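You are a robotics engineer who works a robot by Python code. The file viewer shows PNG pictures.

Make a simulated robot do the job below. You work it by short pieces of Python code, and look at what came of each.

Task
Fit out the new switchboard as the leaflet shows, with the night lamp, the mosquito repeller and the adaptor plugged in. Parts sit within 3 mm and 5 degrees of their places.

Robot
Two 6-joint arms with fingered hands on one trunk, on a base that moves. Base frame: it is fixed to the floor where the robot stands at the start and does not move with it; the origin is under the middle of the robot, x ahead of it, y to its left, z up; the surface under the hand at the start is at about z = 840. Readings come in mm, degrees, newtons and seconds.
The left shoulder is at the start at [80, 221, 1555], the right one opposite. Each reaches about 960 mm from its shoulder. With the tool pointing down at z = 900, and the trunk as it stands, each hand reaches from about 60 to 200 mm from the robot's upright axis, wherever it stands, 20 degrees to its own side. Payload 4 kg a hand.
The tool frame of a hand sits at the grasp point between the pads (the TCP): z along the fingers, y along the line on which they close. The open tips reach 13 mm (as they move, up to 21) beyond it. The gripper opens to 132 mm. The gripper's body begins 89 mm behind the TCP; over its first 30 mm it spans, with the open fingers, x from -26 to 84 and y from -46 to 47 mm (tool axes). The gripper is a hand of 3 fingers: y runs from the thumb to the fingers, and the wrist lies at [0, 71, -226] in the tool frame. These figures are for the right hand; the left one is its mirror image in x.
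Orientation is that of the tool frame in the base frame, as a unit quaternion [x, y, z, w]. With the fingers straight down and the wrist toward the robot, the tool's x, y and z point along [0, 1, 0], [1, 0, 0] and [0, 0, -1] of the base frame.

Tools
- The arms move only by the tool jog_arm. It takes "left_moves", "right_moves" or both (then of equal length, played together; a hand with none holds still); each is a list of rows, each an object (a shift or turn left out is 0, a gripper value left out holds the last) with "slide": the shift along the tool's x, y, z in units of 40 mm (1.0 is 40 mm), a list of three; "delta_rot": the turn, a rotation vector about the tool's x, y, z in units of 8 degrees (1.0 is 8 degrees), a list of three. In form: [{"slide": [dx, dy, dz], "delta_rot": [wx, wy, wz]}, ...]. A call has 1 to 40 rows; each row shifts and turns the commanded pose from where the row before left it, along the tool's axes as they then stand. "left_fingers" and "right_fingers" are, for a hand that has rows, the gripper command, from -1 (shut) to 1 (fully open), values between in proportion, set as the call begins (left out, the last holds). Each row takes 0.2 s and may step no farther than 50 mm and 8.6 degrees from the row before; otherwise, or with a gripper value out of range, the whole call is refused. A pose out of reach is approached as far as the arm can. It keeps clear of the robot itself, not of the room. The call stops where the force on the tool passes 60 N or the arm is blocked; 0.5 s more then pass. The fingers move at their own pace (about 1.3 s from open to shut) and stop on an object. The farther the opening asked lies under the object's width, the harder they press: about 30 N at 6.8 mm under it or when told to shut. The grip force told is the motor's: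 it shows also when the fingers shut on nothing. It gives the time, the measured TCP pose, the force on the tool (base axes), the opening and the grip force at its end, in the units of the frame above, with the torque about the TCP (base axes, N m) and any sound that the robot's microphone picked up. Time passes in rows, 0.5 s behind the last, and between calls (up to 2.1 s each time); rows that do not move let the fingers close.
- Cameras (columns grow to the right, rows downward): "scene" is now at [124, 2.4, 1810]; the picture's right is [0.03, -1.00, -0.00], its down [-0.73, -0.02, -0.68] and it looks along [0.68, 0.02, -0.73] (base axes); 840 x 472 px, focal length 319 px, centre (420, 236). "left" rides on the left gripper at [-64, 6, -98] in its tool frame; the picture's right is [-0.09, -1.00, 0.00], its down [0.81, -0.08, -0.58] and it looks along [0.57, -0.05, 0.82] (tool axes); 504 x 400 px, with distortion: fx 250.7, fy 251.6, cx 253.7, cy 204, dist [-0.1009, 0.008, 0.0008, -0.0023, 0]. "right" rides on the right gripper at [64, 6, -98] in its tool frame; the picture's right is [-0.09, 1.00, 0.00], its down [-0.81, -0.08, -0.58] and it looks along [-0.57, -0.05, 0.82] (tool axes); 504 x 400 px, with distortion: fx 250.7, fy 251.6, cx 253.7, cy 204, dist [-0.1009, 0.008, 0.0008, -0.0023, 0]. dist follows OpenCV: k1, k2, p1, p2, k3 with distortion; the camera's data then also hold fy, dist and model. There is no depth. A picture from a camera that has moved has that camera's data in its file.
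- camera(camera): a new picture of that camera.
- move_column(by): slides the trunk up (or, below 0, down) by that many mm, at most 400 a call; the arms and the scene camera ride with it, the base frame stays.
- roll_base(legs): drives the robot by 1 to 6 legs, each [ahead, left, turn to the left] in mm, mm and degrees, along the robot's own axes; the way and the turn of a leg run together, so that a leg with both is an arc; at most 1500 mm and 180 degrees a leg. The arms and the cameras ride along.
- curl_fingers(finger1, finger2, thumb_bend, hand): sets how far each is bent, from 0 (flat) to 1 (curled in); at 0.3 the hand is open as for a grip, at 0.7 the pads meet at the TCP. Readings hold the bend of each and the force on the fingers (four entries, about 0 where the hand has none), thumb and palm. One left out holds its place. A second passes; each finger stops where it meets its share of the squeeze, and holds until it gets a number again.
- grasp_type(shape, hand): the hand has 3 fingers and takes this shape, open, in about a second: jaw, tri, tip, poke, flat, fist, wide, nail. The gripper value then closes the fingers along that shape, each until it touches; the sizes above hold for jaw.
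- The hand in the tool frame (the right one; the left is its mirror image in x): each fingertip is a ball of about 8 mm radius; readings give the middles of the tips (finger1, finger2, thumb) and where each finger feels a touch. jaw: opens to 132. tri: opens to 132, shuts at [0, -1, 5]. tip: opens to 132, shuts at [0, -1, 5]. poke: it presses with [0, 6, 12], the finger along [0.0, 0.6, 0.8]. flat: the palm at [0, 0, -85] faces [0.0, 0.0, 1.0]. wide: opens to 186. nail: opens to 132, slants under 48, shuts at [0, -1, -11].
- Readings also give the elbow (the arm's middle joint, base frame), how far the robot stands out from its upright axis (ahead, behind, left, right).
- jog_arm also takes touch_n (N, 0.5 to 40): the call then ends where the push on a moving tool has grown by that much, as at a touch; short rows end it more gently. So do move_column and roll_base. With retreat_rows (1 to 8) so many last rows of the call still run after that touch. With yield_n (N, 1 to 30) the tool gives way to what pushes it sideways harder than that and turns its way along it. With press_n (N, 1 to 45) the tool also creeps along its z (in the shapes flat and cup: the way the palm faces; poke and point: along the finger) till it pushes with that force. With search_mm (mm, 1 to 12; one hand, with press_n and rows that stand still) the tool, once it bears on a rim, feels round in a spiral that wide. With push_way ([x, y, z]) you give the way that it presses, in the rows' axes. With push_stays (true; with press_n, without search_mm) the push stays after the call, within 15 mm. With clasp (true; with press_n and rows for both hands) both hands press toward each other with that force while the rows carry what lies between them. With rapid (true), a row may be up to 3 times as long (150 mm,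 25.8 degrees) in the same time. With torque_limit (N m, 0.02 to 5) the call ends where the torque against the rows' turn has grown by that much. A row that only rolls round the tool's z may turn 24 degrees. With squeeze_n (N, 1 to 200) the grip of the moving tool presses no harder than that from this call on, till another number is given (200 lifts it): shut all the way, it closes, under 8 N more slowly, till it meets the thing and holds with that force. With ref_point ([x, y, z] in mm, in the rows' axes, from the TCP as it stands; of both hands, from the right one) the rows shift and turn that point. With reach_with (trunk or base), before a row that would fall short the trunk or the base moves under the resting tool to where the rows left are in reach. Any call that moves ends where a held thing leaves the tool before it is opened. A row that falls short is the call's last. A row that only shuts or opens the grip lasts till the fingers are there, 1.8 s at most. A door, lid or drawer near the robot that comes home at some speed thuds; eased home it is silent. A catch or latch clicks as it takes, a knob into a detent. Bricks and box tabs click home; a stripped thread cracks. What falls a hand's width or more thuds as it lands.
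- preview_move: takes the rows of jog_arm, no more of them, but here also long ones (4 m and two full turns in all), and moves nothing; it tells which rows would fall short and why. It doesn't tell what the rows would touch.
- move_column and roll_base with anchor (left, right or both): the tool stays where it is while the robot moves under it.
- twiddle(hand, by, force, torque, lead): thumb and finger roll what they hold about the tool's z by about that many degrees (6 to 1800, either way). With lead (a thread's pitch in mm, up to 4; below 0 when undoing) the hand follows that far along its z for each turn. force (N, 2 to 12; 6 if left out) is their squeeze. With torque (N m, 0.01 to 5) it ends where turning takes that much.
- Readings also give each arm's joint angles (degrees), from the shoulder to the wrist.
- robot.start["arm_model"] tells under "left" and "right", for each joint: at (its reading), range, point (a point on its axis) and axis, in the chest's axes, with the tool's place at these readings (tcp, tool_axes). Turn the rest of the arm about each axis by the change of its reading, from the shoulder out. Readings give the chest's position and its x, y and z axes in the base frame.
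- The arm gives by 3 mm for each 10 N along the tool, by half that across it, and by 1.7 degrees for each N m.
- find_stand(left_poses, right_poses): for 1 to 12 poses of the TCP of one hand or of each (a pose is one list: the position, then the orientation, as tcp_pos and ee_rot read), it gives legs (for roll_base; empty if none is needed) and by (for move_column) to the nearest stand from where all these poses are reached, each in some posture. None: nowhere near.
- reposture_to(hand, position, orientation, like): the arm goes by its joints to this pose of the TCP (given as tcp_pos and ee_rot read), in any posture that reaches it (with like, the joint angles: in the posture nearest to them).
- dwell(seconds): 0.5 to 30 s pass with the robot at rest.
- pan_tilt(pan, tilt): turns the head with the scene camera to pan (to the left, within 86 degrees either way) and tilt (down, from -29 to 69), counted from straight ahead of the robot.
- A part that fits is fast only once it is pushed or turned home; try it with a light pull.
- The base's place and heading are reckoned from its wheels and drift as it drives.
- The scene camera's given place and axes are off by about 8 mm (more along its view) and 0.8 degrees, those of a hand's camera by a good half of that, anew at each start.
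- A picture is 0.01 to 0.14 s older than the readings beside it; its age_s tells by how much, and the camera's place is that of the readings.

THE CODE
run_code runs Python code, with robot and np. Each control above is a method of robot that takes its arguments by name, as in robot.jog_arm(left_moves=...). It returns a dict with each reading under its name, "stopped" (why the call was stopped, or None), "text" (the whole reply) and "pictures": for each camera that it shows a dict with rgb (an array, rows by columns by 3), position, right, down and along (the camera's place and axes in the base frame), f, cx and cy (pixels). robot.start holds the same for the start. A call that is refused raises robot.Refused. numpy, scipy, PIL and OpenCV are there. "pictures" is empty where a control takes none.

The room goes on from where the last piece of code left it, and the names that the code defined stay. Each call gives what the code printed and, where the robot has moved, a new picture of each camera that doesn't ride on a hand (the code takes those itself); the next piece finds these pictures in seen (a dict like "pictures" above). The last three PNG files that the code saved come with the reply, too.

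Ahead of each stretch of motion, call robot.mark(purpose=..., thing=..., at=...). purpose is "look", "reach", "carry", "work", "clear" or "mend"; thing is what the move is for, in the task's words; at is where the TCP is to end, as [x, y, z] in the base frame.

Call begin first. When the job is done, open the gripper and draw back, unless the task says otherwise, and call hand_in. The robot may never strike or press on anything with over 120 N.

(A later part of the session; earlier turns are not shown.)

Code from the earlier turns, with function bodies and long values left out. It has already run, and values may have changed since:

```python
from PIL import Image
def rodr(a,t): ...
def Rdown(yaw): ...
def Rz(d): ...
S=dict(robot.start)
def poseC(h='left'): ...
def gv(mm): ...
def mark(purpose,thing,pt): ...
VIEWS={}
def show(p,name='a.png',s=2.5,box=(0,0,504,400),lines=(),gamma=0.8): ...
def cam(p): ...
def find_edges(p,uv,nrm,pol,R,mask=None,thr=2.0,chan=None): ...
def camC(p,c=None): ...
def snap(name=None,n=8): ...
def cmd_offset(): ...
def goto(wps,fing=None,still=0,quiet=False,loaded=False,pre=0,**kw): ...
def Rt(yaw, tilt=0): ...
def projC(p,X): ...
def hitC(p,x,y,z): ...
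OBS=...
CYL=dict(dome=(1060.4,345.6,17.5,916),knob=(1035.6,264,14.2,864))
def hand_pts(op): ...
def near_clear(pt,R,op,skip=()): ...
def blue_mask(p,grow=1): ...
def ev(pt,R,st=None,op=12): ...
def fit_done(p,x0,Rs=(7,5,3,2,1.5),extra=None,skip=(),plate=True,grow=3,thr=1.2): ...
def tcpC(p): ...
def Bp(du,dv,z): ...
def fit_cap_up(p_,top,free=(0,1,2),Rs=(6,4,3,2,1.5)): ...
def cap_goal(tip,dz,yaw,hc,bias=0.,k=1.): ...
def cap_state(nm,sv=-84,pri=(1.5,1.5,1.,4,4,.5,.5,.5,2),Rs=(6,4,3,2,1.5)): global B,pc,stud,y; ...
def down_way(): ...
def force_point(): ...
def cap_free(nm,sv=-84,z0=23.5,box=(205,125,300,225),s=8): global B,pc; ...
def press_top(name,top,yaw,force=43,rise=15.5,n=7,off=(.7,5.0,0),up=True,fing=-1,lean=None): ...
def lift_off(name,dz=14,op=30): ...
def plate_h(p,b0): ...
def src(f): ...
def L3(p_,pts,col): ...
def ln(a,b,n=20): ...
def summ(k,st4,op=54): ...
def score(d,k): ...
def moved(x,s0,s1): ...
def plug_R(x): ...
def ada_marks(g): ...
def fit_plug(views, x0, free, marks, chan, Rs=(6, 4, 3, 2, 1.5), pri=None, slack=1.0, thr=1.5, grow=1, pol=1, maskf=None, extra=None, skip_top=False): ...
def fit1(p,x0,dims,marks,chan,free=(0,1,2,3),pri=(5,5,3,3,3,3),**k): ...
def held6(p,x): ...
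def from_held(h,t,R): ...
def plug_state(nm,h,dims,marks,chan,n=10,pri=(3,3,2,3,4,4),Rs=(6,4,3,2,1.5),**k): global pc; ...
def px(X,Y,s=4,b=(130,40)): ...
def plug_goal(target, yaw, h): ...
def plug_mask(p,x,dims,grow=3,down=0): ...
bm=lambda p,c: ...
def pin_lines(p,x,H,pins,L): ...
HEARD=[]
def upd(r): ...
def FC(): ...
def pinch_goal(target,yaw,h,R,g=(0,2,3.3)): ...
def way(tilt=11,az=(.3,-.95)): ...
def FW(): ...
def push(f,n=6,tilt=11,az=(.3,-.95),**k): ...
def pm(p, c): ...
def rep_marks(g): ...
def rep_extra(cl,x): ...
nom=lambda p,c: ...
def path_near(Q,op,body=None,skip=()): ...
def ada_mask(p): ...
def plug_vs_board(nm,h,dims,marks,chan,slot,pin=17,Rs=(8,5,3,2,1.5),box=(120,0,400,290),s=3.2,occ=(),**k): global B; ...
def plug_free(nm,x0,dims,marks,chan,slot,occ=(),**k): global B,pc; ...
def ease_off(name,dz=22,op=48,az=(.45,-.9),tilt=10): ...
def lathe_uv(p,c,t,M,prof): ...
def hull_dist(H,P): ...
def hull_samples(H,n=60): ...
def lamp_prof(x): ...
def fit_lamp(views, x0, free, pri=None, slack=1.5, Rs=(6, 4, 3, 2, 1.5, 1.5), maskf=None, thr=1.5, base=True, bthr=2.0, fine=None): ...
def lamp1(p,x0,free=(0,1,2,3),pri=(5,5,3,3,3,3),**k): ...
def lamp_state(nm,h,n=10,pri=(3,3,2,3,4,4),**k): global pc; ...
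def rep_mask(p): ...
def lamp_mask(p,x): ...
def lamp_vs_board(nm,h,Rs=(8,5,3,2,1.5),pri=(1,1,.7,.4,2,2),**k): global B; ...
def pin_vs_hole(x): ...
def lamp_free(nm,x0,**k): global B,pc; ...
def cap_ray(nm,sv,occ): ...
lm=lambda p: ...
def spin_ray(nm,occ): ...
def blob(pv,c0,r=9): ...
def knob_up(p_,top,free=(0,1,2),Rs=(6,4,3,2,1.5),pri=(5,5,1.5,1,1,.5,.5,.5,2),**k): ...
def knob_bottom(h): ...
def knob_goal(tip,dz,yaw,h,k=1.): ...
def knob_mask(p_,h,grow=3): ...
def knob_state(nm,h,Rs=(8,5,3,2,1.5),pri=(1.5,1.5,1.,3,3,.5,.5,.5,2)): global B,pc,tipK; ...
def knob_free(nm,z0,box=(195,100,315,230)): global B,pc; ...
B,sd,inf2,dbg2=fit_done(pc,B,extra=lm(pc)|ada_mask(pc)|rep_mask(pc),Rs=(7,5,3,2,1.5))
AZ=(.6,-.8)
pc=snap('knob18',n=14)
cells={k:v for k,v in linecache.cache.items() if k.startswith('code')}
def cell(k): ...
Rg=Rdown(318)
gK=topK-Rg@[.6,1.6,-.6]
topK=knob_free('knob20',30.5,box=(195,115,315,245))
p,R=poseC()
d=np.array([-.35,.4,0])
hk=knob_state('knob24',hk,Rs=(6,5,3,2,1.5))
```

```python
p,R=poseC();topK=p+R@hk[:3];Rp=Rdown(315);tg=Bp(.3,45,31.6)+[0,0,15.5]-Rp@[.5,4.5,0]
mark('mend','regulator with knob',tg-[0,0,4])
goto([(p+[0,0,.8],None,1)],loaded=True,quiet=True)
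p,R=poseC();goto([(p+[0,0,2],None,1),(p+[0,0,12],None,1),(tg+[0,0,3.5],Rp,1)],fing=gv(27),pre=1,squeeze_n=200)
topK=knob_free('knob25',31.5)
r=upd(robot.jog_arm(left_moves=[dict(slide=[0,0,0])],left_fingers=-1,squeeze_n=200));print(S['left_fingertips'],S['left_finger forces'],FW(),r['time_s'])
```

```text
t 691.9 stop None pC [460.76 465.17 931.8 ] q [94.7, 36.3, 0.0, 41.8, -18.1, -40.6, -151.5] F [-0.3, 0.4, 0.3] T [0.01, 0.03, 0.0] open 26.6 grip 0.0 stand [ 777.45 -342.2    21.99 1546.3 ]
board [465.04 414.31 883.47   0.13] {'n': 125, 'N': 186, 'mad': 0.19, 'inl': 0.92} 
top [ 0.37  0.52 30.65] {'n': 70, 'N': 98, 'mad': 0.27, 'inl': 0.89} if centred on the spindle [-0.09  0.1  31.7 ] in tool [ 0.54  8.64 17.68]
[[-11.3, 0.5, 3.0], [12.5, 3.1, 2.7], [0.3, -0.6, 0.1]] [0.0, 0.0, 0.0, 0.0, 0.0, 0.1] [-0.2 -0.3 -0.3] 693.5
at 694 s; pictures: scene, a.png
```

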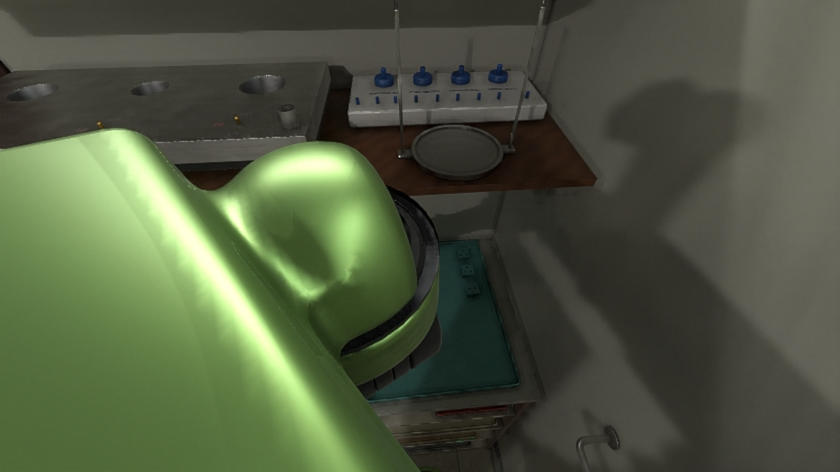

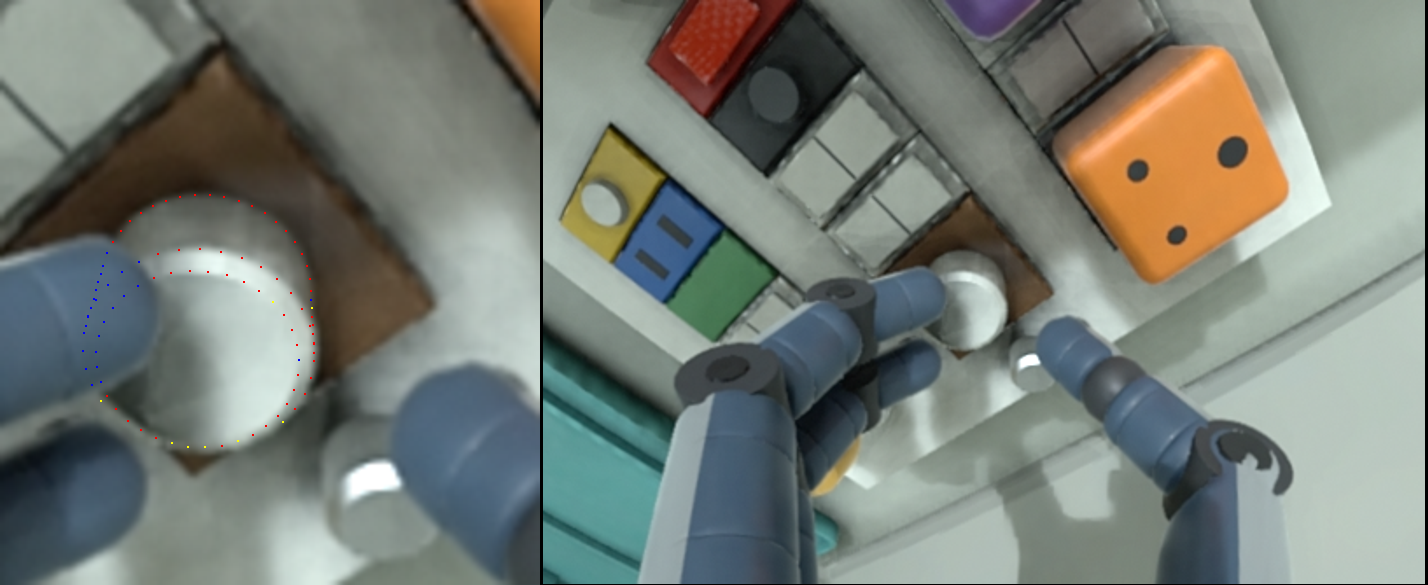

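```python
r=upd(robot.jog_arm(left_moves=[dict(slide=[0,2/40,1.5/40])]));n0=len(HEARD)
for f,n_,tl_ in ((6,4,22),(24,5,21),(40,6,18)):
    r=push(f,n=n_,az=AZ,tilt=tl_);print(S['left_fingertips'],S['left_torque'])
    if len(HEARD)>n0 or np.hypot(*FW()[:2])>4.5: break
```

```text
t 695.1 None pC [462.95 459.43 925.4 ] F [-0.5 -0.6  3.9] at None [0.0, 0.0, 0.1, 0.0, 0.0, 0.0]
[[-12.0, -1.2, 2.4], [12.6, 0.2, 2.1], [0.1, 1.0, -1.0]] [0.04, 0.02, -0.01]
t 696.3 None pC [465.4  458.84 923.3 ] F [-0.5  0.5 24.8] at [-1.66 44.86 25.83] [0.0, 0.1, 0.0, 0.0, 0.0, 0.0]
[[-11.6, -2.2, 0.4], [12.6, -1.1, 1.2], [-0.2, 1.8, -1.3]] [0.05, 0.03, -0.04]
t 697.7 None pC [465.17 458.35 923.8 ] F [-1.8 -3.  43.3] at [-1.06 44.58 26.33] [0.0, 0.0, 0.1, 0.0, 43.1, 0.0]
[[-12.3, -1.5, 0.1], [12.6, -1.1, 1.2], [0.0, 1.8, -2.1]] [0.04, 0.07, -0.02]
at 698 s; pictures: scene
```

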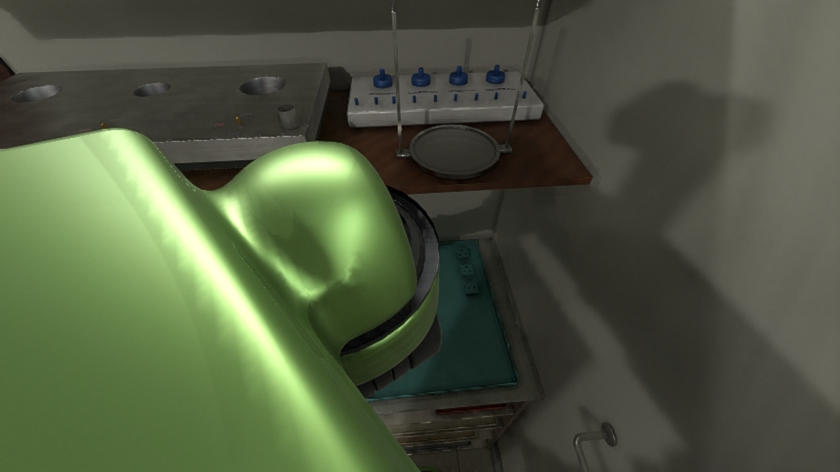

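```python
pc=snap('knob26',n=16)
def reg_edges(nm,draw=None):
    pv=VIEWS[nm];c=cam(pv);Bv,_,infb,_=fit_done(pv,B,extra=lm(pv)|ada_mask(pv)|rep_mask(pv),Rs=(7,5,3,2,1.5));M=Rz(Bv[3]);c0=M.T@(camC(pv)-Bv[:3]);out={}
    E=dict(near=(np.c_[np.linspace(-17,2,14),np.full(14,22.8)],1,[1,0,0]),far=(np.c_[np.linspace(-18,-9,10),np.full(10,67.2)],1,[-1,0,0]),west=(np.c_[np.full(16,-21.),np.linspace(27,63,16)],0,[0,-1,0]))
    for k,(xy,ax,tn) in E.items():
        X=np.c_[xy,np.full(len(xy),11.)]@M.T+Bv[:3];uv=projC(pv,X);d=projC(pv,X+M@np.array(tn)*.3)-uv;d/=np.linalg.norm(d,axis=1)[:,None];nr=np.c_[d[:,1],-d[:,0]]
        f,ok,st_=find_edges(pv,uv,nr,np.ones(len(uv))*(1 if k!='far' else -1),3,blue_mask(pv,2),1.0,(1,0,-1) if k!='far' else (0,.3,.7))
        H=np.array([M.T@(hitC(pv,a,b,Bv[2]+11)-Bv[:3]) for a,b in f[ok]]);out[k]=(round(float(np.median(H[:,ax]-xy[ok,ax])),2),int(ok.sum()),round(float(np.median((xy[:,ax]-c0[ax])/(c0[2]-11))),2)) if ok.sum()>2 else None
    print(nm,out,infb['mad'])
for nm in ('knob5','knob7','knob8','knob9','knob10','knob11','knob12','knob17','knob18','knob19','knob20','knob25','knob26'): reg_edges(nm)
print([ (k,[l for l in cell(k).split('\n') if 'grasp_type' in l]) for k in cells if 'grasp_type' in cell(k)][:8])
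```

```text
knob5 {'near': (0.74, 14, 0.15), 'far': (-0.06, 10, 0.41), 'west': (-0.84, 16, 0.15)} 0.18
knob7 {'near': (0.5, 12, 0.21), 'far': None, 'west': (-1.2, 16, 0.23)} 0.18
knob8 {'near': (1.2, 4, 0.22), 'far': None, 'west': (-1.23, 14, 0.25)} 0.21
knob9 {'near': (0.52, 14, 0.17), 'far': (-0.21, 10, 0.5), 'west': (-1.08, 16, 0.21)} 0.22
knob10 {'near': (1.25, 13, 0.21), 'far': (0.08, 10, 0.56), 'west': (-1.28, 16, 0.2)} 0.2
knob11 {'near': (1.33, 14, 0.19), 'far': (0.08, 10, 0.51), 'west': (-1.44, 14, 0.2)} 0.2
knob12 {'near': (1.15, 6, 0.25), 'far': None, 'west': (-1.42, 12, 0.2)} 0.19
knob17 {'near': (0.7, 14, 0.19), 'far': (0.09, 10, 0.5), 'west': (-0.86, 16, 0.2)} 0.19
knob18 {'near': (0.7, 13, 0.27), 'far': (-0.24, 10, 0.62), 'west': (-0.97, 16, 0.16)} 0.21
knob19 {'near': (0.93, 14, 0.23), 'far': (-0.15, 5, 0.55), 'west': (-1.19, 16, 0.16)} 0.22
knob20 {'near': (1.03, 9, 0.25), 'far': None, 'west': (-1.11, 11, 0.19)} 0.16
knob25 {'near': (0.59, 14, 0.18), 'far': (0.12, 10, 0.5), 'west': (-0.99, 16, 0.22)} 0.19
knob26 {'near': (1.01, 14, 0.24), 'far': (-0.31, 10, 0.59), 'west': (-0.99, 16, 0.18)} 0.19
[]
at 698 s; pictures: none, as the robot has not moved
```

```python
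pc=snap('ctx_a',n=8)
show(pc,'a.png',2.2)
r=robot.camera(camera='scene');Image.fromarray(r['pictures']['scene']['rgb']).resize((1680,944),Image.BICUBIC).save('b.png')
upd(r);print(r['text'])
print(B,poseC()[0],FW())
print(OBS,CYL)
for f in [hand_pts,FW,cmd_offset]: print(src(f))
print(HEARD[-12:])
```

```text
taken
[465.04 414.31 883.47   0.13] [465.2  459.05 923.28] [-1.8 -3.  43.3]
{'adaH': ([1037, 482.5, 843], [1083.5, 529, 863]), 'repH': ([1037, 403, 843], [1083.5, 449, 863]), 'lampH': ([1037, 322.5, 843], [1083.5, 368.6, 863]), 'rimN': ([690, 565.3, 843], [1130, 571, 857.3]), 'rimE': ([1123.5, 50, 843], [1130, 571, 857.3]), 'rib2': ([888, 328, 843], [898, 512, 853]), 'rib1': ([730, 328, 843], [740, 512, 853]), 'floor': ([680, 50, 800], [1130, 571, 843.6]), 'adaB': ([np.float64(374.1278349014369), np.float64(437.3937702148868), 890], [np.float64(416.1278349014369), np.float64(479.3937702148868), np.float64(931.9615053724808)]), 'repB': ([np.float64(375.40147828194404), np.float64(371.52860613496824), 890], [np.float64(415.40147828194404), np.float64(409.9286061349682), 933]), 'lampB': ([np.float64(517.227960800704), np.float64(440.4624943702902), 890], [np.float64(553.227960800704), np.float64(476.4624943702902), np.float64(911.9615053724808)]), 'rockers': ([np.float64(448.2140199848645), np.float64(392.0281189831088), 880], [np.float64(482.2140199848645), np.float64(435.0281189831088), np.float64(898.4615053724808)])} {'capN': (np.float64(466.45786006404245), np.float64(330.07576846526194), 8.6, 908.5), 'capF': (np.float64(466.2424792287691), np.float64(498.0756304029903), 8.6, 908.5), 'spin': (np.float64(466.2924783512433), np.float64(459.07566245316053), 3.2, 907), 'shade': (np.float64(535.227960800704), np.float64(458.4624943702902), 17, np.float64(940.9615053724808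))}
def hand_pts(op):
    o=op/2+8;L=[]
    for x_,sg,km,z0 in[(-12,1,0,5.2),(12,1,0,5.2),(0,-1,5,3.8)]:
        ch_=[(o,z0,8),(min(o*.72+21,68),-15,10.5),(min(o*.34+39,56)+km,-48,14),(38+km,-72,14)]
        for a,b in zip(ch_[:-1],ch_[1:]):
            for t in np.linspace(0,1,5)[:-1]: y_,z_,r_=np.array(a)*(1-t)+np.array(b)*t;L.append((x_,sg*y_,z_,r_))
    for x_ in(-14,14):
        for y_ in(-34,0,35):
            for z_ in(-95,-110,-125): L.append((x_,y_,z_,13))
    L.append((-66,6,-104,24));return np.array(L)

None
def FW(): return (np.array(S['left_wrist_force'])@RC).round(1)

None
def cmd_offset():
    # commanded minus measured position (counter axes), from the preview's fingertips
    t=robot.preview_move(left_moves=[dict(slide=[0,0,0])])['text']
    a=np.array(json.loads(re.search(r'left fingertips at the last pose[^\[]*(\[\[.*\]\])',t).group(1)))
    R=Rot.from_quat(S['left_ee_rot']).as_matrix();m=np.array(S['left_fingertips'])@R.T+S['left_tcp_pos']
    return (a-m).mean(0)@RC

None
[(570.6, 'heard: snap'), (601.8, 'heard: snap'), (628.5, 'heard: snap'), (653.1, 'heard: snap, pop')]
at 698 s; pictures: a.png, b.png
```

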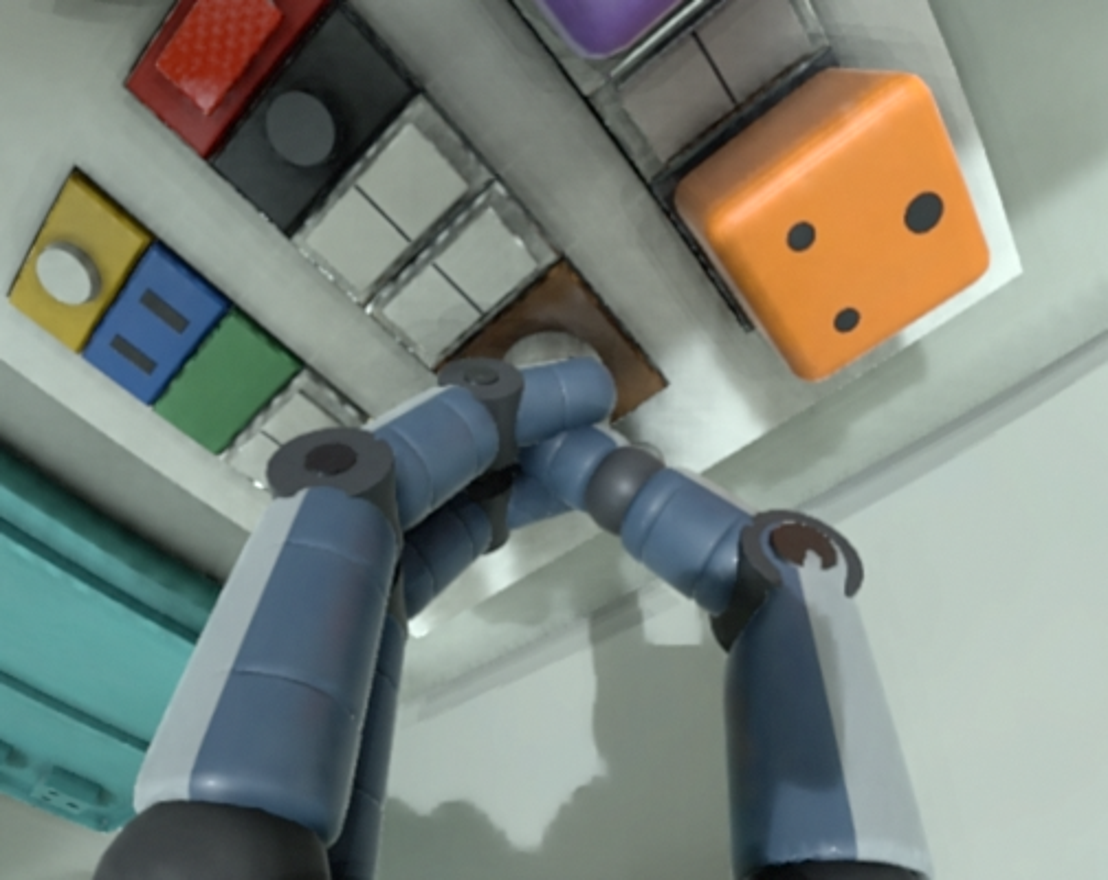

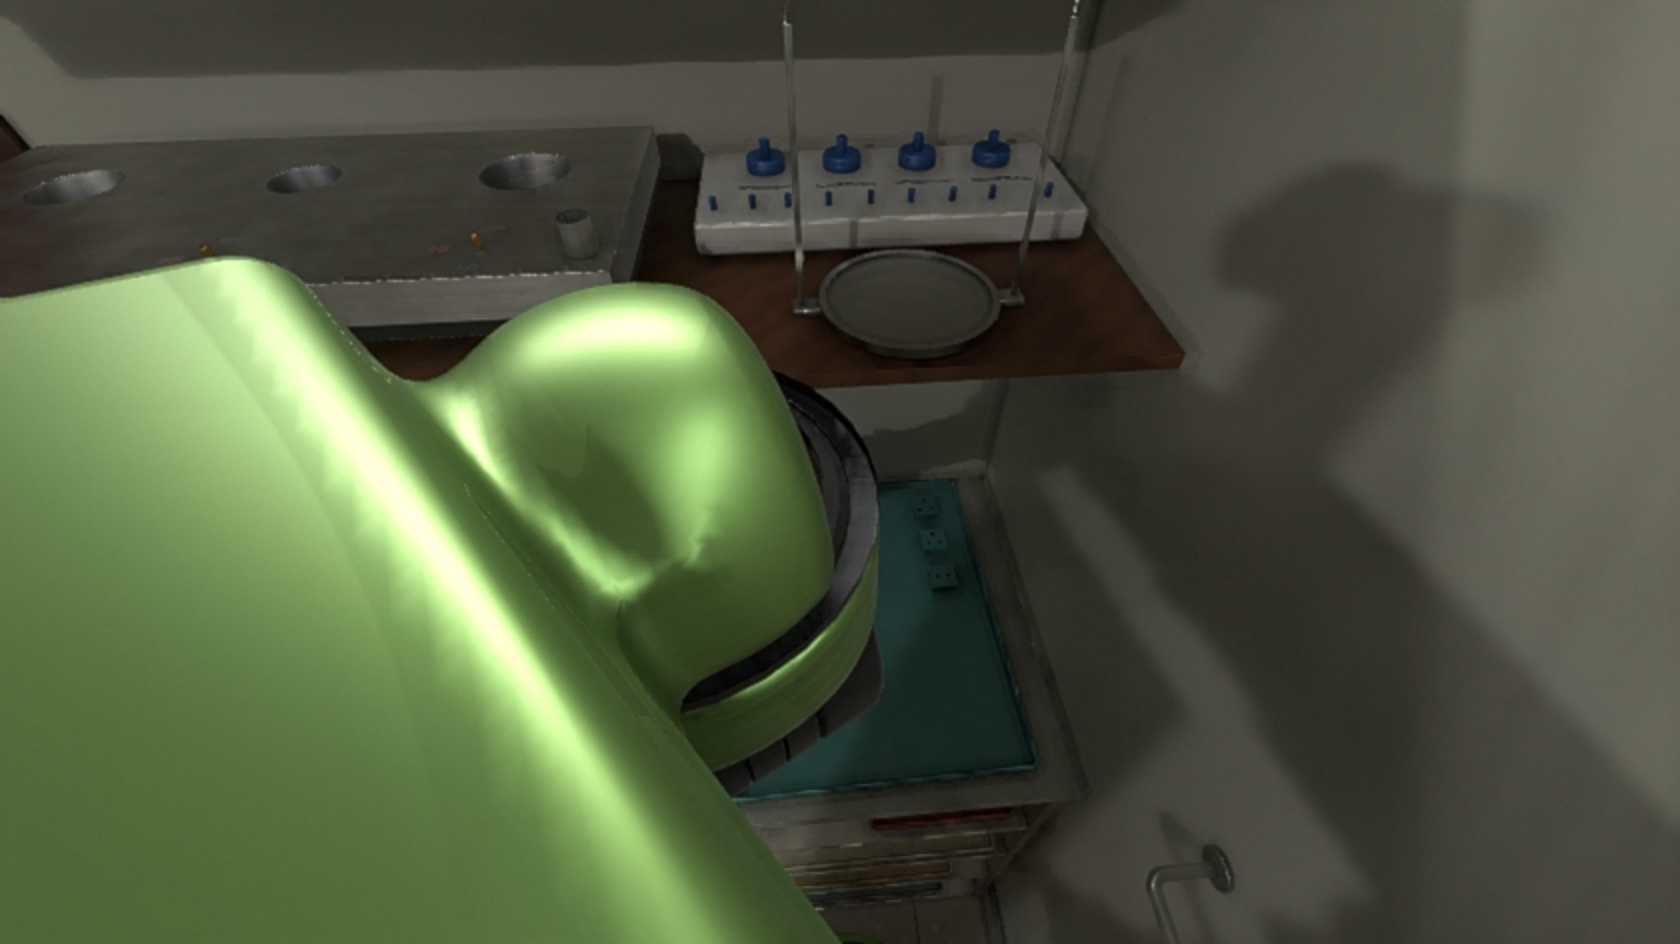

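```python
print(S.get('left_fingertips'),S.get('left_finger forces'),[k for k in S])
def corner_pose(yaw,lean,op,tx=0,z=11,cen=(.3,45)):
    R=Rt(yaw,lean)@rodr([1,0,0],np.radians(tx));o=op/2+8
    f1=np.array([-12,o,5.2]);th=np.array([0,-o,3.8]);f2=np.array([12,o,5.2])
    mid=(f1+th)/2;p=Bp(cen[0],cen[1],z+11)-R@mid
    return p,R,[(R@a+p-B[:3]).round(1) for a in(f1,th,f2)]
for yaw in(316,320,324,328):
  for lean,tx in((0,0),(0,-1.7),(0,1.7),(4,-2.7),(4,2.7)):
    p,R,t=corner_pose(yaw,lean,31,tx)
    c=near_clear(p,R,31,skip=('spin',));c={k:round(v,1) for k,v in c.items() if v<25}
    print(yaw,lean,tx,t,c,ev(p,R,op=31))
```

```text
[[-12.3, -1.5, 0.1], [12.6, -1.1, 1.2], [0.0, 1.8, -2.1]] [0.0, 0.0, 0.1, 0.0, 43.1, 0.0] ['stopped', 'text', 'time_s', 'left_tcp_pos', 'left_ee_rot', 'left_wrist_force', 'left_torque', 'left_opening', 'left_grip_force', 'left_shape', 'left_bend', 'left_finger forces', 'left_fingertips', 'left_joint angles', 'left_elbow', 'right_tcp_pos', 'right_ee_rot', 'right_wrist_force', 'right_torque', 'right_opening', 'right_grip_force', 'right_shape', 'right_bend', 'right_finger forces', 'right_fingertips', 'right_joint angles', 'right_elbow', 'trunk travel left (down, up)', 'robot x, y, heading', 'stands out', 'chest position', 'chest axes', 'head pan, tilt', 'pictures', 'arm_model', 'right hand out of reach, approached as far as the arm can', "left joints allow a turn about the tool's z of", "right joints allow a turn about the tool's z of", 'left_mean force', 'left_touch', 'right_mean force', 'stopped in row 7 (left hand)', 'heard', 'stopped in row 2 (left hand)', 'stopped in row 4 (left hand)', 'stopped in row 8 (left hand)', 'stopped in row 3 (left hand)', 'stopped in row 5 (left hand)', 'stopped in row 9 (left hand)', 'stopped in row 6 (left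 hand)', 'taken']
316 0 0 [array([12.9, 24.4, 21.3]), array([-12.5,  65.6,  22.7]), array([29.6, 41.6, 21.3])] {'adaB': 15.5, 'lampB': 6.9, 'rockers': -0.7, 'capF': 5.6, 'shade': 1.9} ([93.2, 39.0, 0.0, 32.4, -23.1, -35.6, -144.6], 13.8, {'leaf': 42, 'back': 77, 'shelf': 66, 'right': 379})
316 0 -1.7 [array([12.9, 24.4, 22. ]), array([-12.5,  65.6,  22. ]), array([29.6, 41.6, 22. ])] {'adaB': 14.9, 'lampB': 7.7, 'rockers': -0.1, 'capF': 5.5, 'shade': 2.3} ([93.4, 41.4, 0.0, 28.3, -22.1, -35.3, -145.2], 13.6, {'leaf': 51, 'back': 76, 'shelf': 52, 'right': 381})
316 0 1.7 [array([12.9, 24.4, 20.6]), array([-12.5,  65.6,  23.4]), array([29.6, 41.6, 20.6])] {'adaB': 15.8, 'lampB': 6.2, 'rockers': -1.3, 'capF': 5.7, 'shade': 1.7} ([92.9, 37.0, 0.0, 35.7, -24.3, -35.4, -143.7], 14.1, {'leaf': 35, 'back': 78, 'shelf': 78, 'right': 378})
316 4 -2.7 [array([12.9, 24.3, 22. ]), array([-12.5,  65.7,  22. ]), array([29.6, 41.6, 23.7])] {'adaB': 12.4, 'lampB': 9.5, 'rockers': -0.1, 'capF': 5.8, 'shade': 5.4} ([95.0, 40.4, 0.0, 30.3, -14.5, -34.9, -150.4], 12.0, {'leaf': 47, 'back': 78, 'shelf': 59, 'right': 382})
316 4 2.7 [array([13. , 24.5, 19.8]), array([-12.6,  65.5,  24.2]), array([29.6, 41.7, 21.5])] {'adaB': 14.2, 'lampB': 6.9, 'rockers': -1.9, 'capF': 6.3, 'shade': 3.9} ([94.3, 34.2, 0.0, 40.3, -18.7, -34.2, -147.0], 12.7, {'leaf': 25, 'back': 82, 'shelf': 95, 'right': 378})
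320 0 0 [array([14.3, 25.3, 21.3]), array([-13.9,  64.7,  22.7]), array([29.8, 43.7, 21.3])] {'adaB': 12.5, 'lampB': 6.3, 'rockers': -0.2, 'capF': 7.5, 'shade': -0.4} ([92.7, 40.0, 0.0, 30.7, -27.3, -36.6, -137.6], 14.3, {'leaf': 46, 'back': 79, 'shelf': 60, 'right': 379})
320 0 -1.7 [array([14.4, 25.3, 22. ]), array([-14. ,  64.7,  22. ]), array([29.8, 43.7, 22. ])] {'adaB': 11.8, 'lampB': 7.2, 'rockers': 0.4, 'capF': 7.4, 'shade': 0.2} ([93.0, 42.5, 0.0, 26.2, -26.3, -36.1, -138.1], 14.0, {'leaf': 56, 'back': 79, 'shelf': 45, 'right': 381})
320 0 1.7 [array([14.3, 25.3, 20.6]), array([-13.9,  64.7,  23.4]), array([29.7, 43.7, 20.6])] {'adaB': 13.1, 'lampB': 5.6, 'rockers': -0.7, 'capF': 7.6, 'shade': -0.8} ([92.4, 37.9, 0.0, 34.0, -28.6, -36.7, -136.7], 14.6, {'leaf': 38, 'back': 81, 'shelf': 72, 'right': 378})
320 4 -2.7 [array([14.3, 25.3, 22. ]), array([-13.9,  64.7,  22. ]), array([29.7, 43.6, 23.7])] {'adaB': 9.4, 'lampB': 8.9, 'rockers': 0.4, 'capF': 7.7, 'shade': 3.2} ([94.6, 40.8, 0.0, 29.6, -18.8, -35.8, -143.4], 12.4, {'leaf': 49, 'back': 81, 'shelf': 57, 'right': 381})
320 4 2.7 [array([14.4, 25.4, 19.8]), array([-14. ,  64.6,  24.2]), array([29.8, 43.8, 21.5])] {'adaB': 11.6, 'lampB': 6.2, 'rockers': -1.3, 'capF': 7.9, 'shade': 1.2} ([93.7, 34.7, 0.0, 39.6, -23.5, -35.5, -139.7], 13.3, {'leaf': 26, 'back': 84, 'shelf': 92, 'right': 378})
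324 0 0 [array([15.7, 26.3, 21.3]), array([-15.3,  63.7,  22.7]), array([29.8, 45.7, 21.3])] {'adaB': 9.7, 'lampB': 5.9, 'rockers': 0.5, 'capF': 9.4, 'shade': -2.4} ([92.3, 41.2, 0.0, 28.4, -31.3, -37.7, -130.7], 14.7, {'leaf': 51, 'back': 82, 'shelf': 53, 'right': 380})
324 0 -1.7 [array([15.7, 26.3, 22. ]), array([-15.3,  63.7,  22. ]), array([29.8, 45.7, 22. ])] {'adaB': 8.8, 'lampB': 6.8, 'rockers': 1.0, 'capF': 9.3, 'shade': -1.7} None
324 0 1.7 [array([15.7, 26.4, 20.6]), array([-15.3,  63.6,  23.4]), array([29.8, 45.8, 20.6])] {'adaB': 10.4, 'lampB': 5.1, 'rockers': -0.0, 'capF': 9.4, 'shade': -3.0} ([92.0, 39.0, 0.0, 32.0, -32.6, -38.0, -129.9], 15.0, {'leaf': 42, 'back': 83, 'shelf': 65, 'right': 379})
324 4 -2.7 [array([15.7, 26.3, 22. ]), array([-15.3,  63.7,  22. ]), array([29.8, 45.7, 23.7])] {'adaB': 6.4, 'lampB': 8.5, 'rockers': 1.0, 'capF': 9.4, 'shade': 1.3} ([94.2, 41.3, 0.0, 28.6, -22.8, -36.8, -136.5], 12.8, {'leaf': 51, 'back': 84, 'shelf': 53, 'right': 381})
324 4 2.7 [array([15.7, 26.5, 19.8]), array([-15.3,  63.5,  24.2]), array([29.8, 45.9, 21.5])] {'adaB': 9.1, 'lampB': 5.7, 'rockers': -0.5, 'capF': 9.5, 'shade': -1.2} ([93.2, 35.3, 0.0, 38.5, -27.9, -37.0, -132.7], 13.8, {'leaf': 28, 'back': 87, 'shelf': 88, 'right': 378})
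328 0 0 [array([17. , 27.5, 21.3]), array([-16.5,  62.5,  22.7]), array([29.7, 47.8, 21.3])] {'adaB': 7.0, 'lampB': 5.7, 'rockers': 1.2, 'capF': 11.1, 'shade': -4.0} None
328 0 -1.7 [array([17. , 27.5, 22. ]), array([-16.6,  62.5,  22. ]), array([29.7, 47.8, 22. ])] {'adaB': 5.9, 'lampB': 6.5, 'rockers': 1.7, 'capF': 11.1, 'shade': -3.1} None
328 0 1.7 [array([16.9, 27.5, 20.6]), array([-16.5,  62.5,  23.4]), array([29.6, 47.8, 20.6])] {'adaB': 7.8, 'lampB': 4.9, 'rockers': 0.8, 'capF': 11.1, 'shade': -4.7} ([91.6, 40.4, 0.0, 29.4, -36.3, -39.4, -123.3], 15.4, {'leaf': 48, 'back': 86, 'shelf': 57, 'right': 379})
328 4 -2.7 [array([16.9, 27.4, 22. ]), array([-16.5,  62.6,  22. ]), array([29.6, 47.7, 23.7])] {'adaB': 3.6, 'lampB': 8.3, 'rockers': 1.7, 'capF': 11.1, 'shade': -0.3} ([93.9, 42.1, 0.0, 27.2, -26.5, -38.0, -129.9], 13.1, {'leaf': 54, 'back': 87, 'shelf': 48, 'right': 381})
328 4 2.7 [array([17. , 27.6, 19.8]), array([-16.6,  62.4,  24.2]), array([29.7, 47.9, 21.5])] {'adaB': 6.7, 'lampB': 5.4, 'rockers': 0.4, 'capF': 11.2, 'shade': -3.2} ([92.6, 36.0, 0.0, 37.2, -31.8, -38.6, -126.0], 14.4, {'leaf': 31, 'back': 90, 'shelf': 83, 'right': 378})
at 698 s; pictures: none, as the robot has not moved
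```

```python
pT,RT,t=corner_pose(321,5,30,-2.7);print(pT,t,{k:round(v,1) for k,v in near_clear(pT,RT,30,skip=('spin',)).items() if v<25},ev(pT,RT,op=30),ev(pT+[0,0,23],RT,op=30))
mark('mend','regulator',pT)
push(25,az=AZ,tilt=17);push(5,az=AZ,tilt=20)
p,R=poseC();goto([(p+[0,0,3],None,1),(p+[0,0,9],None,1)],loaded=True,quiet=True)
goto([(pT+[0,0,23],RT,3)],fing=gv(30))
print(S['left_fingertips'],S['left_shape'])
top=knob_free('ctx_b',30.8);reg_edges('ctx_b')
```

```text
[468.59 463.79 910.47] [array([14.3, 25.9, 21.9]), array([-13.9,  64.2,  22.1]), array([29.3, 44.4, 24. ])] {'adaB': 8.2, 'lampB': 9.4, 'rockers': 0.6, 'capF': 8.1, 'shade': 3.4} ([94.9, 40.2, 0.0, 30.6, -18.2, -36.0, -142.8], 12.1, {'leaf': 46, 'back': 82, 'shelf': 60, 'right': 381}) ([94.9, 37.0, 0.0, 40.7, -15.7, -42.5, -145.9], 12.1, {'leaf': 46, 'back': 82, 'shelf': 79, 'right': 380})
t 699.1 None pC [465.24 458.28 923.9 ] F [ 0.8 -1.2 26.7] at [-1.96 45.5  26.43] [0.0, 0.0, 0.0, 0.0, 0.1, 0.1]
t 700.5 None pC [463.5  459.12 925.5 ] F [ 2.1 -1.4  6. ] at [-5.94 51.24 28.03] [0.1, 0.1, 0.1, 0.0, 0.0, 0.1]
t 702.7 stop None pC [468.16 464.25 931.5 ] q [95.3, 36.4, 0.0, 42.1, -15.7, -43.0, -146.3] F [0.4, 0.3, 0.5] T [0.02, -0.02, 0.06] open 29.8 grip 0.1 stand [ 777.45 -342.2    21.99 1545.5 ]
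[[-12.1, 23.0, 4.7], [11.7, 23.3, 4.9], [-0.2, -23.4, 4.2]] jaw
board [465.39 414.25 884.46   0.11] {'n': 112, 'N': 186, 'mad': 0.2, 'inl': 0.9} 
top [ 0.26  0.47 29.91] {'n': 97, 'N': 98, 'mad': 0.23, 'inl': 0.91} if centred on the spindle [-0.08  0.07 30.74] in tool [-7.22  1.47 18.66]
ctx_b {'near': (0.89, 14, 0.24), 'far': (-0.23, 10, 0.58), 'west': (-1.16, 16, 0.18)} 0.19
at 703 s; pictures: scene, a.png
```

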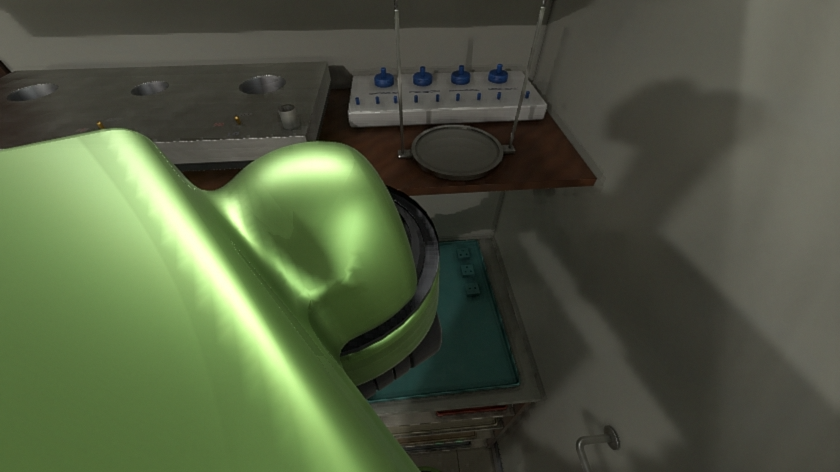

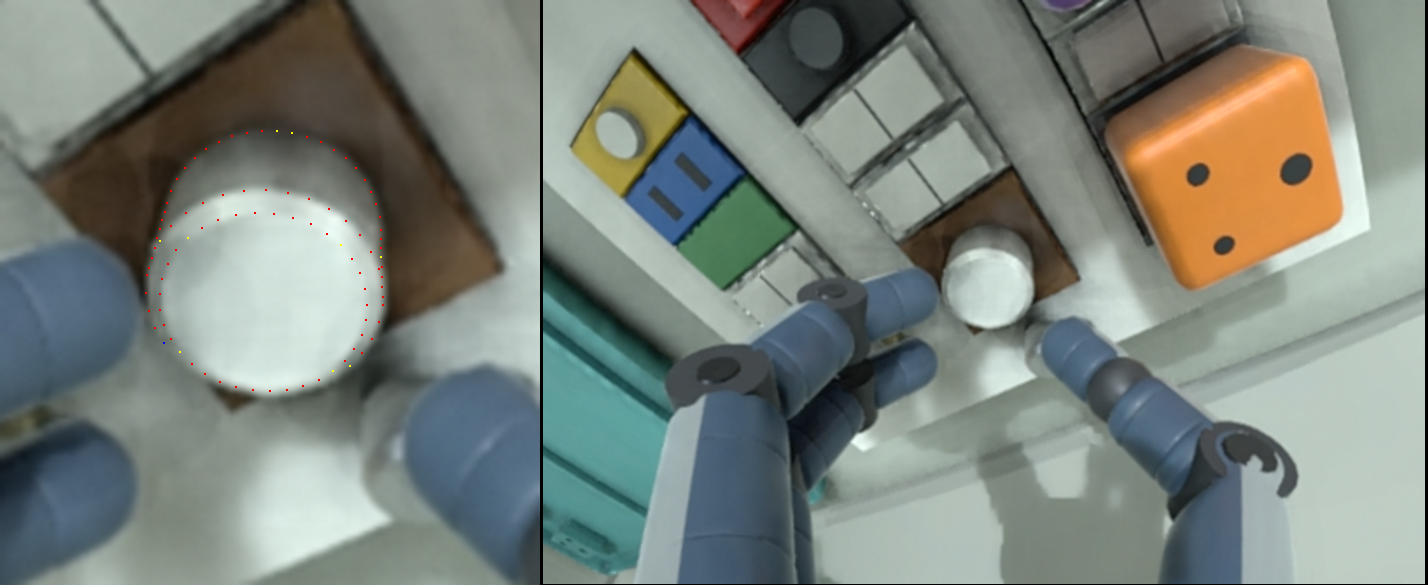

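```python
pT,RT,t=corner_pose(321,5,30,-2.2);print(pT,t)
p,R=poseC();tips=np.array(S['left_fingertips'])@R.T+p-B[:3];print(tips.round(1))
mark('mend','regulator',pT)
r=goto([(pT+[0,0,12],RT,2),(pT+[0,0,3],None,3),(pT+[0,0,-3],None,4)],touch_n=3)
p,R=poseC();print((np.array(S['left_fingertips'])@R.T+p-B[:3]).round(1),S['left_finger forces'],S.get('left_touch'))
pc=snap('ctx_c');show(pc,'a.png',2.2)
```

```text
[468.98 463.7  911.46] [array([14.3, 25.9, 21.7]), array([-13.9,  64.1,  22.3]), array([29.4, 44.4, 23.8])]
[[ 12.9  27.5  44.3]
 [ 28.   45.8  46.2]
 [-15.7  66.   43.8]]
  !! 705.1 heard: snap
t 705.1 stop stopped in row 9 (left hand): the force on the tool changed by as much as was asked; the commanded pose now lies on the row's line, as far along as the tool got pC [469.13 462.02 911.1 ] q [95.3, 38.2, 0.0, 35.2, -17.6, -38.1, -143.8] F [-1.3, 0.4, 2.1] T [0.04, 0.04, 0.01] open 30.1 grip 0.1 stand [ 777.45 -342.2    21.99 1545.5 ]
  >> heard: snap
  >> stopped in row 9 (left hand): the force on the tool changed by as much as was asked; the commanded pose now lies on the row's line, as far along as the tool got
[[ 14.4  24.1  21.8]
 [ 29.6  42.4  23.7]
 [-14.5  63.2  22.2]] [0.1, 0.1, 0.0, 0.0, 1.9, 0.0] [None, None, [-5.3, -26.1, 14.5]]
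at 705 s; pictures: scene, a.png
```

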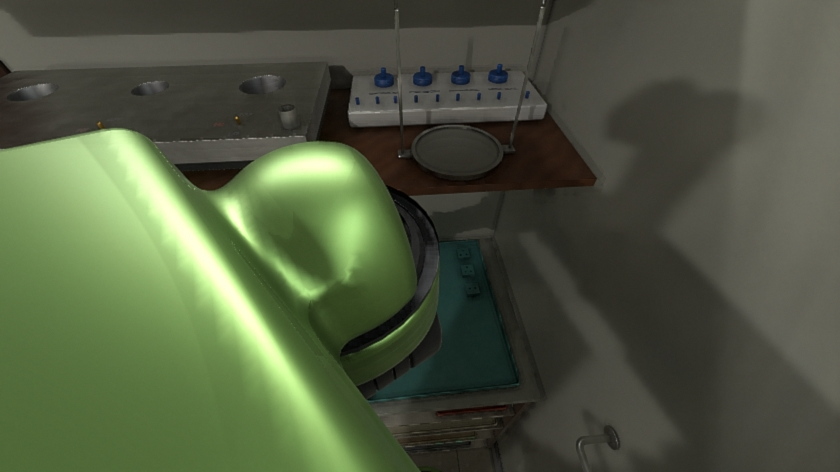

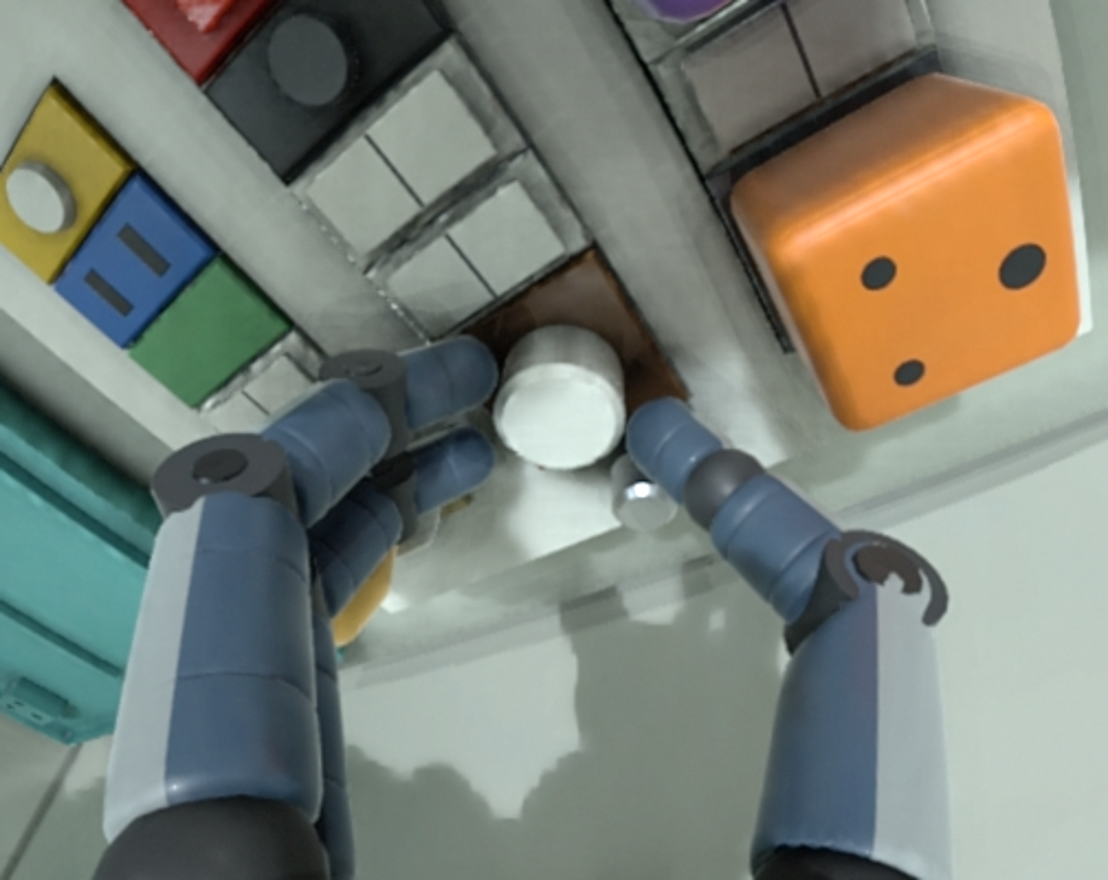

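```python
reg_edges('ctx_c')
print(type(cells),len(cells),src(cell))
print(list(VIEWS)[-70:])
print([(k,VIEWS[k]['S'].get('time_s'),VIEWS[k]['S'].get('heard')) for k in list(VIEWS)[-70:]])
```

```text
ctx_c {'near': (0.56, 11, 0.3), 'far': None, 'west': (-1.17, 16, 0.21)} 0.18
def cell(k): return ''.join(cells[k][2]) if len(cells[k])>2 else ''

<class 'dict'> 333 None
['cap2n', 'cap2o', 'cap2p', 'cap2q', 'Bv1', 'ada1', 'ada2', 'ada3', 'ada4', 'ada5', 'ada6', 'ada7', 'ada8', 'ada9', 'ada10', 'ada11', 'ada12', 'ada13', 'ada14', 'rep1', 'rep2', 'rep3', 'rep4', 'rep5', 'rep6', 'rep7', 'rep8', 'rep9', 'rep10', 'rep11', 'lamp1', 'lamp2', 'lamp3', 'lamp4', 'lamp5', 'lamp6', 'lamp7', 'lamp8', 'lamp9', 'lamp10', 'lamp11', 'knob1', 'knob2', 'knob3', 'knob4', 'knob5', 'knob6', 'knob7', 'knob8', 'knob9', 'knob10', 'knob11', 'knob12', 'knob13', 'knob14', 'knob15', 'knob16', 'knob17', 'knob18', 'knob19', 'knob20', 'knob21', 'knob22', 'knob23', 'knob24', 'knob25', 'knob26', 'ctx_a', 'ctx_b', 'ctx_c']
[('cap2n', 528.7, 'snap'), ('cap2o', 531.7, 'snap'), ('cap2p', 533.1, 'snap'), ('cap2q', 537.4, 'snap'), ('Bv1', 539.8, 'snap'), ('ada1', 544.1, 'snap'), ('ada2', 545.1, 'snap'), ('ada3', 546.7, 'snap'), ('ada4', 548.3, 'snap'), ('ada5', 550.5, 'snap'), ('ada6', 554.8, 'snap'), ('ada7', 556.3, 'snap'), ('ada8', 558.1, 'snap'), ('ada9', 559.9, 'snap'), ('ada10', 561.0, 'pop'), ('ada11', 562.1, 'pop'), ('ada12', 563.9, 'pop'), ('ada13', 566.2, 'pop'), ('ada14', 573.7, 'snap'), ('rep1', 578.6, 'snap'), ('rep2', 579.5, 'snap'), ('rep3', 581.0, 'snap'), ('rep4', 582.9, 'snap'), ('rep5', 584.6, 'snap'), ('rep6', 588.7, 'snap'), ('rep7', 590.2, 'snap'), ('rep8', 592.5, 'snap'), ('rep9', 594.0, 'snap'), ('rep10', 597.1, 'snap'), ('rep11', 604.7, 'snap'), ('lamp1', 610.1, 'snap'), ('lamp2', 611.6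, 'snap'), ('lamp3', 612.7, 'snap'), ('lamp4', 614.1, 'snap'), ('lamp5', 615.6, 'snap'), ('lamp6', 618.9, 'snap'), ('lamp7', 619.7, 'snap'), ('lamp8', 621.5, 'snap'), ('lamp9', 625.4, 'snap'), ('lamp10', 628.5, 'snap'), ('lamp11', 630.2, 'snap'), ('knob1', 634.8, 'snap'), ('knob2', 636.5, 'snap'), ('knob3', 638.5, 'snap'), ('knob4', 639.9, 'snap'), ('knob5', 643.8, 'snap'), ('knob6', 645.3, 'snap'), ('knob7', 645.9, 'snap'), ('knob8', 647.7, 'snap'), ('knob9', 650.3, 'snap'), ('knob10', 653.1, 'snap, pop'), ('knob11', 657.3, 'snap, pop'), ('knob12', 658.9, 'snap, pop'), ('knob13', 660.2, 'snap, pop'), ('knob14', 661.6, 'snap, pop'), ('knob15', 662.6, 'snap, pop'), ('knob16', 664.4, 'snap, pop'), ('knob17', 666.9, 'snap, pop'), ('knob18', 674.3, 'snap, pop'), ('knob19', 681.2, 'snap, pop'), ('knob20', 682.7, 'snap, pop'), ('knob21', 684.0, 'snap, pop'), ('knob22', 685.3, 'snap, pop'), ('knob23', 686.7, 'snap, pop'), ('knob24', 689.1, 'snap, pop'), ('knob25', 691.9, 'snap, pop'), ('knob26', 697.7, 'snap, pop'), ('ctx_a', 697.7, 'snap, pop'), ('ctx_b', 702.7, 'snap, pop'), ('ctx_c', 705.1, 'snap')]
at 705 s; pictures: none, as the robot has not moved
```

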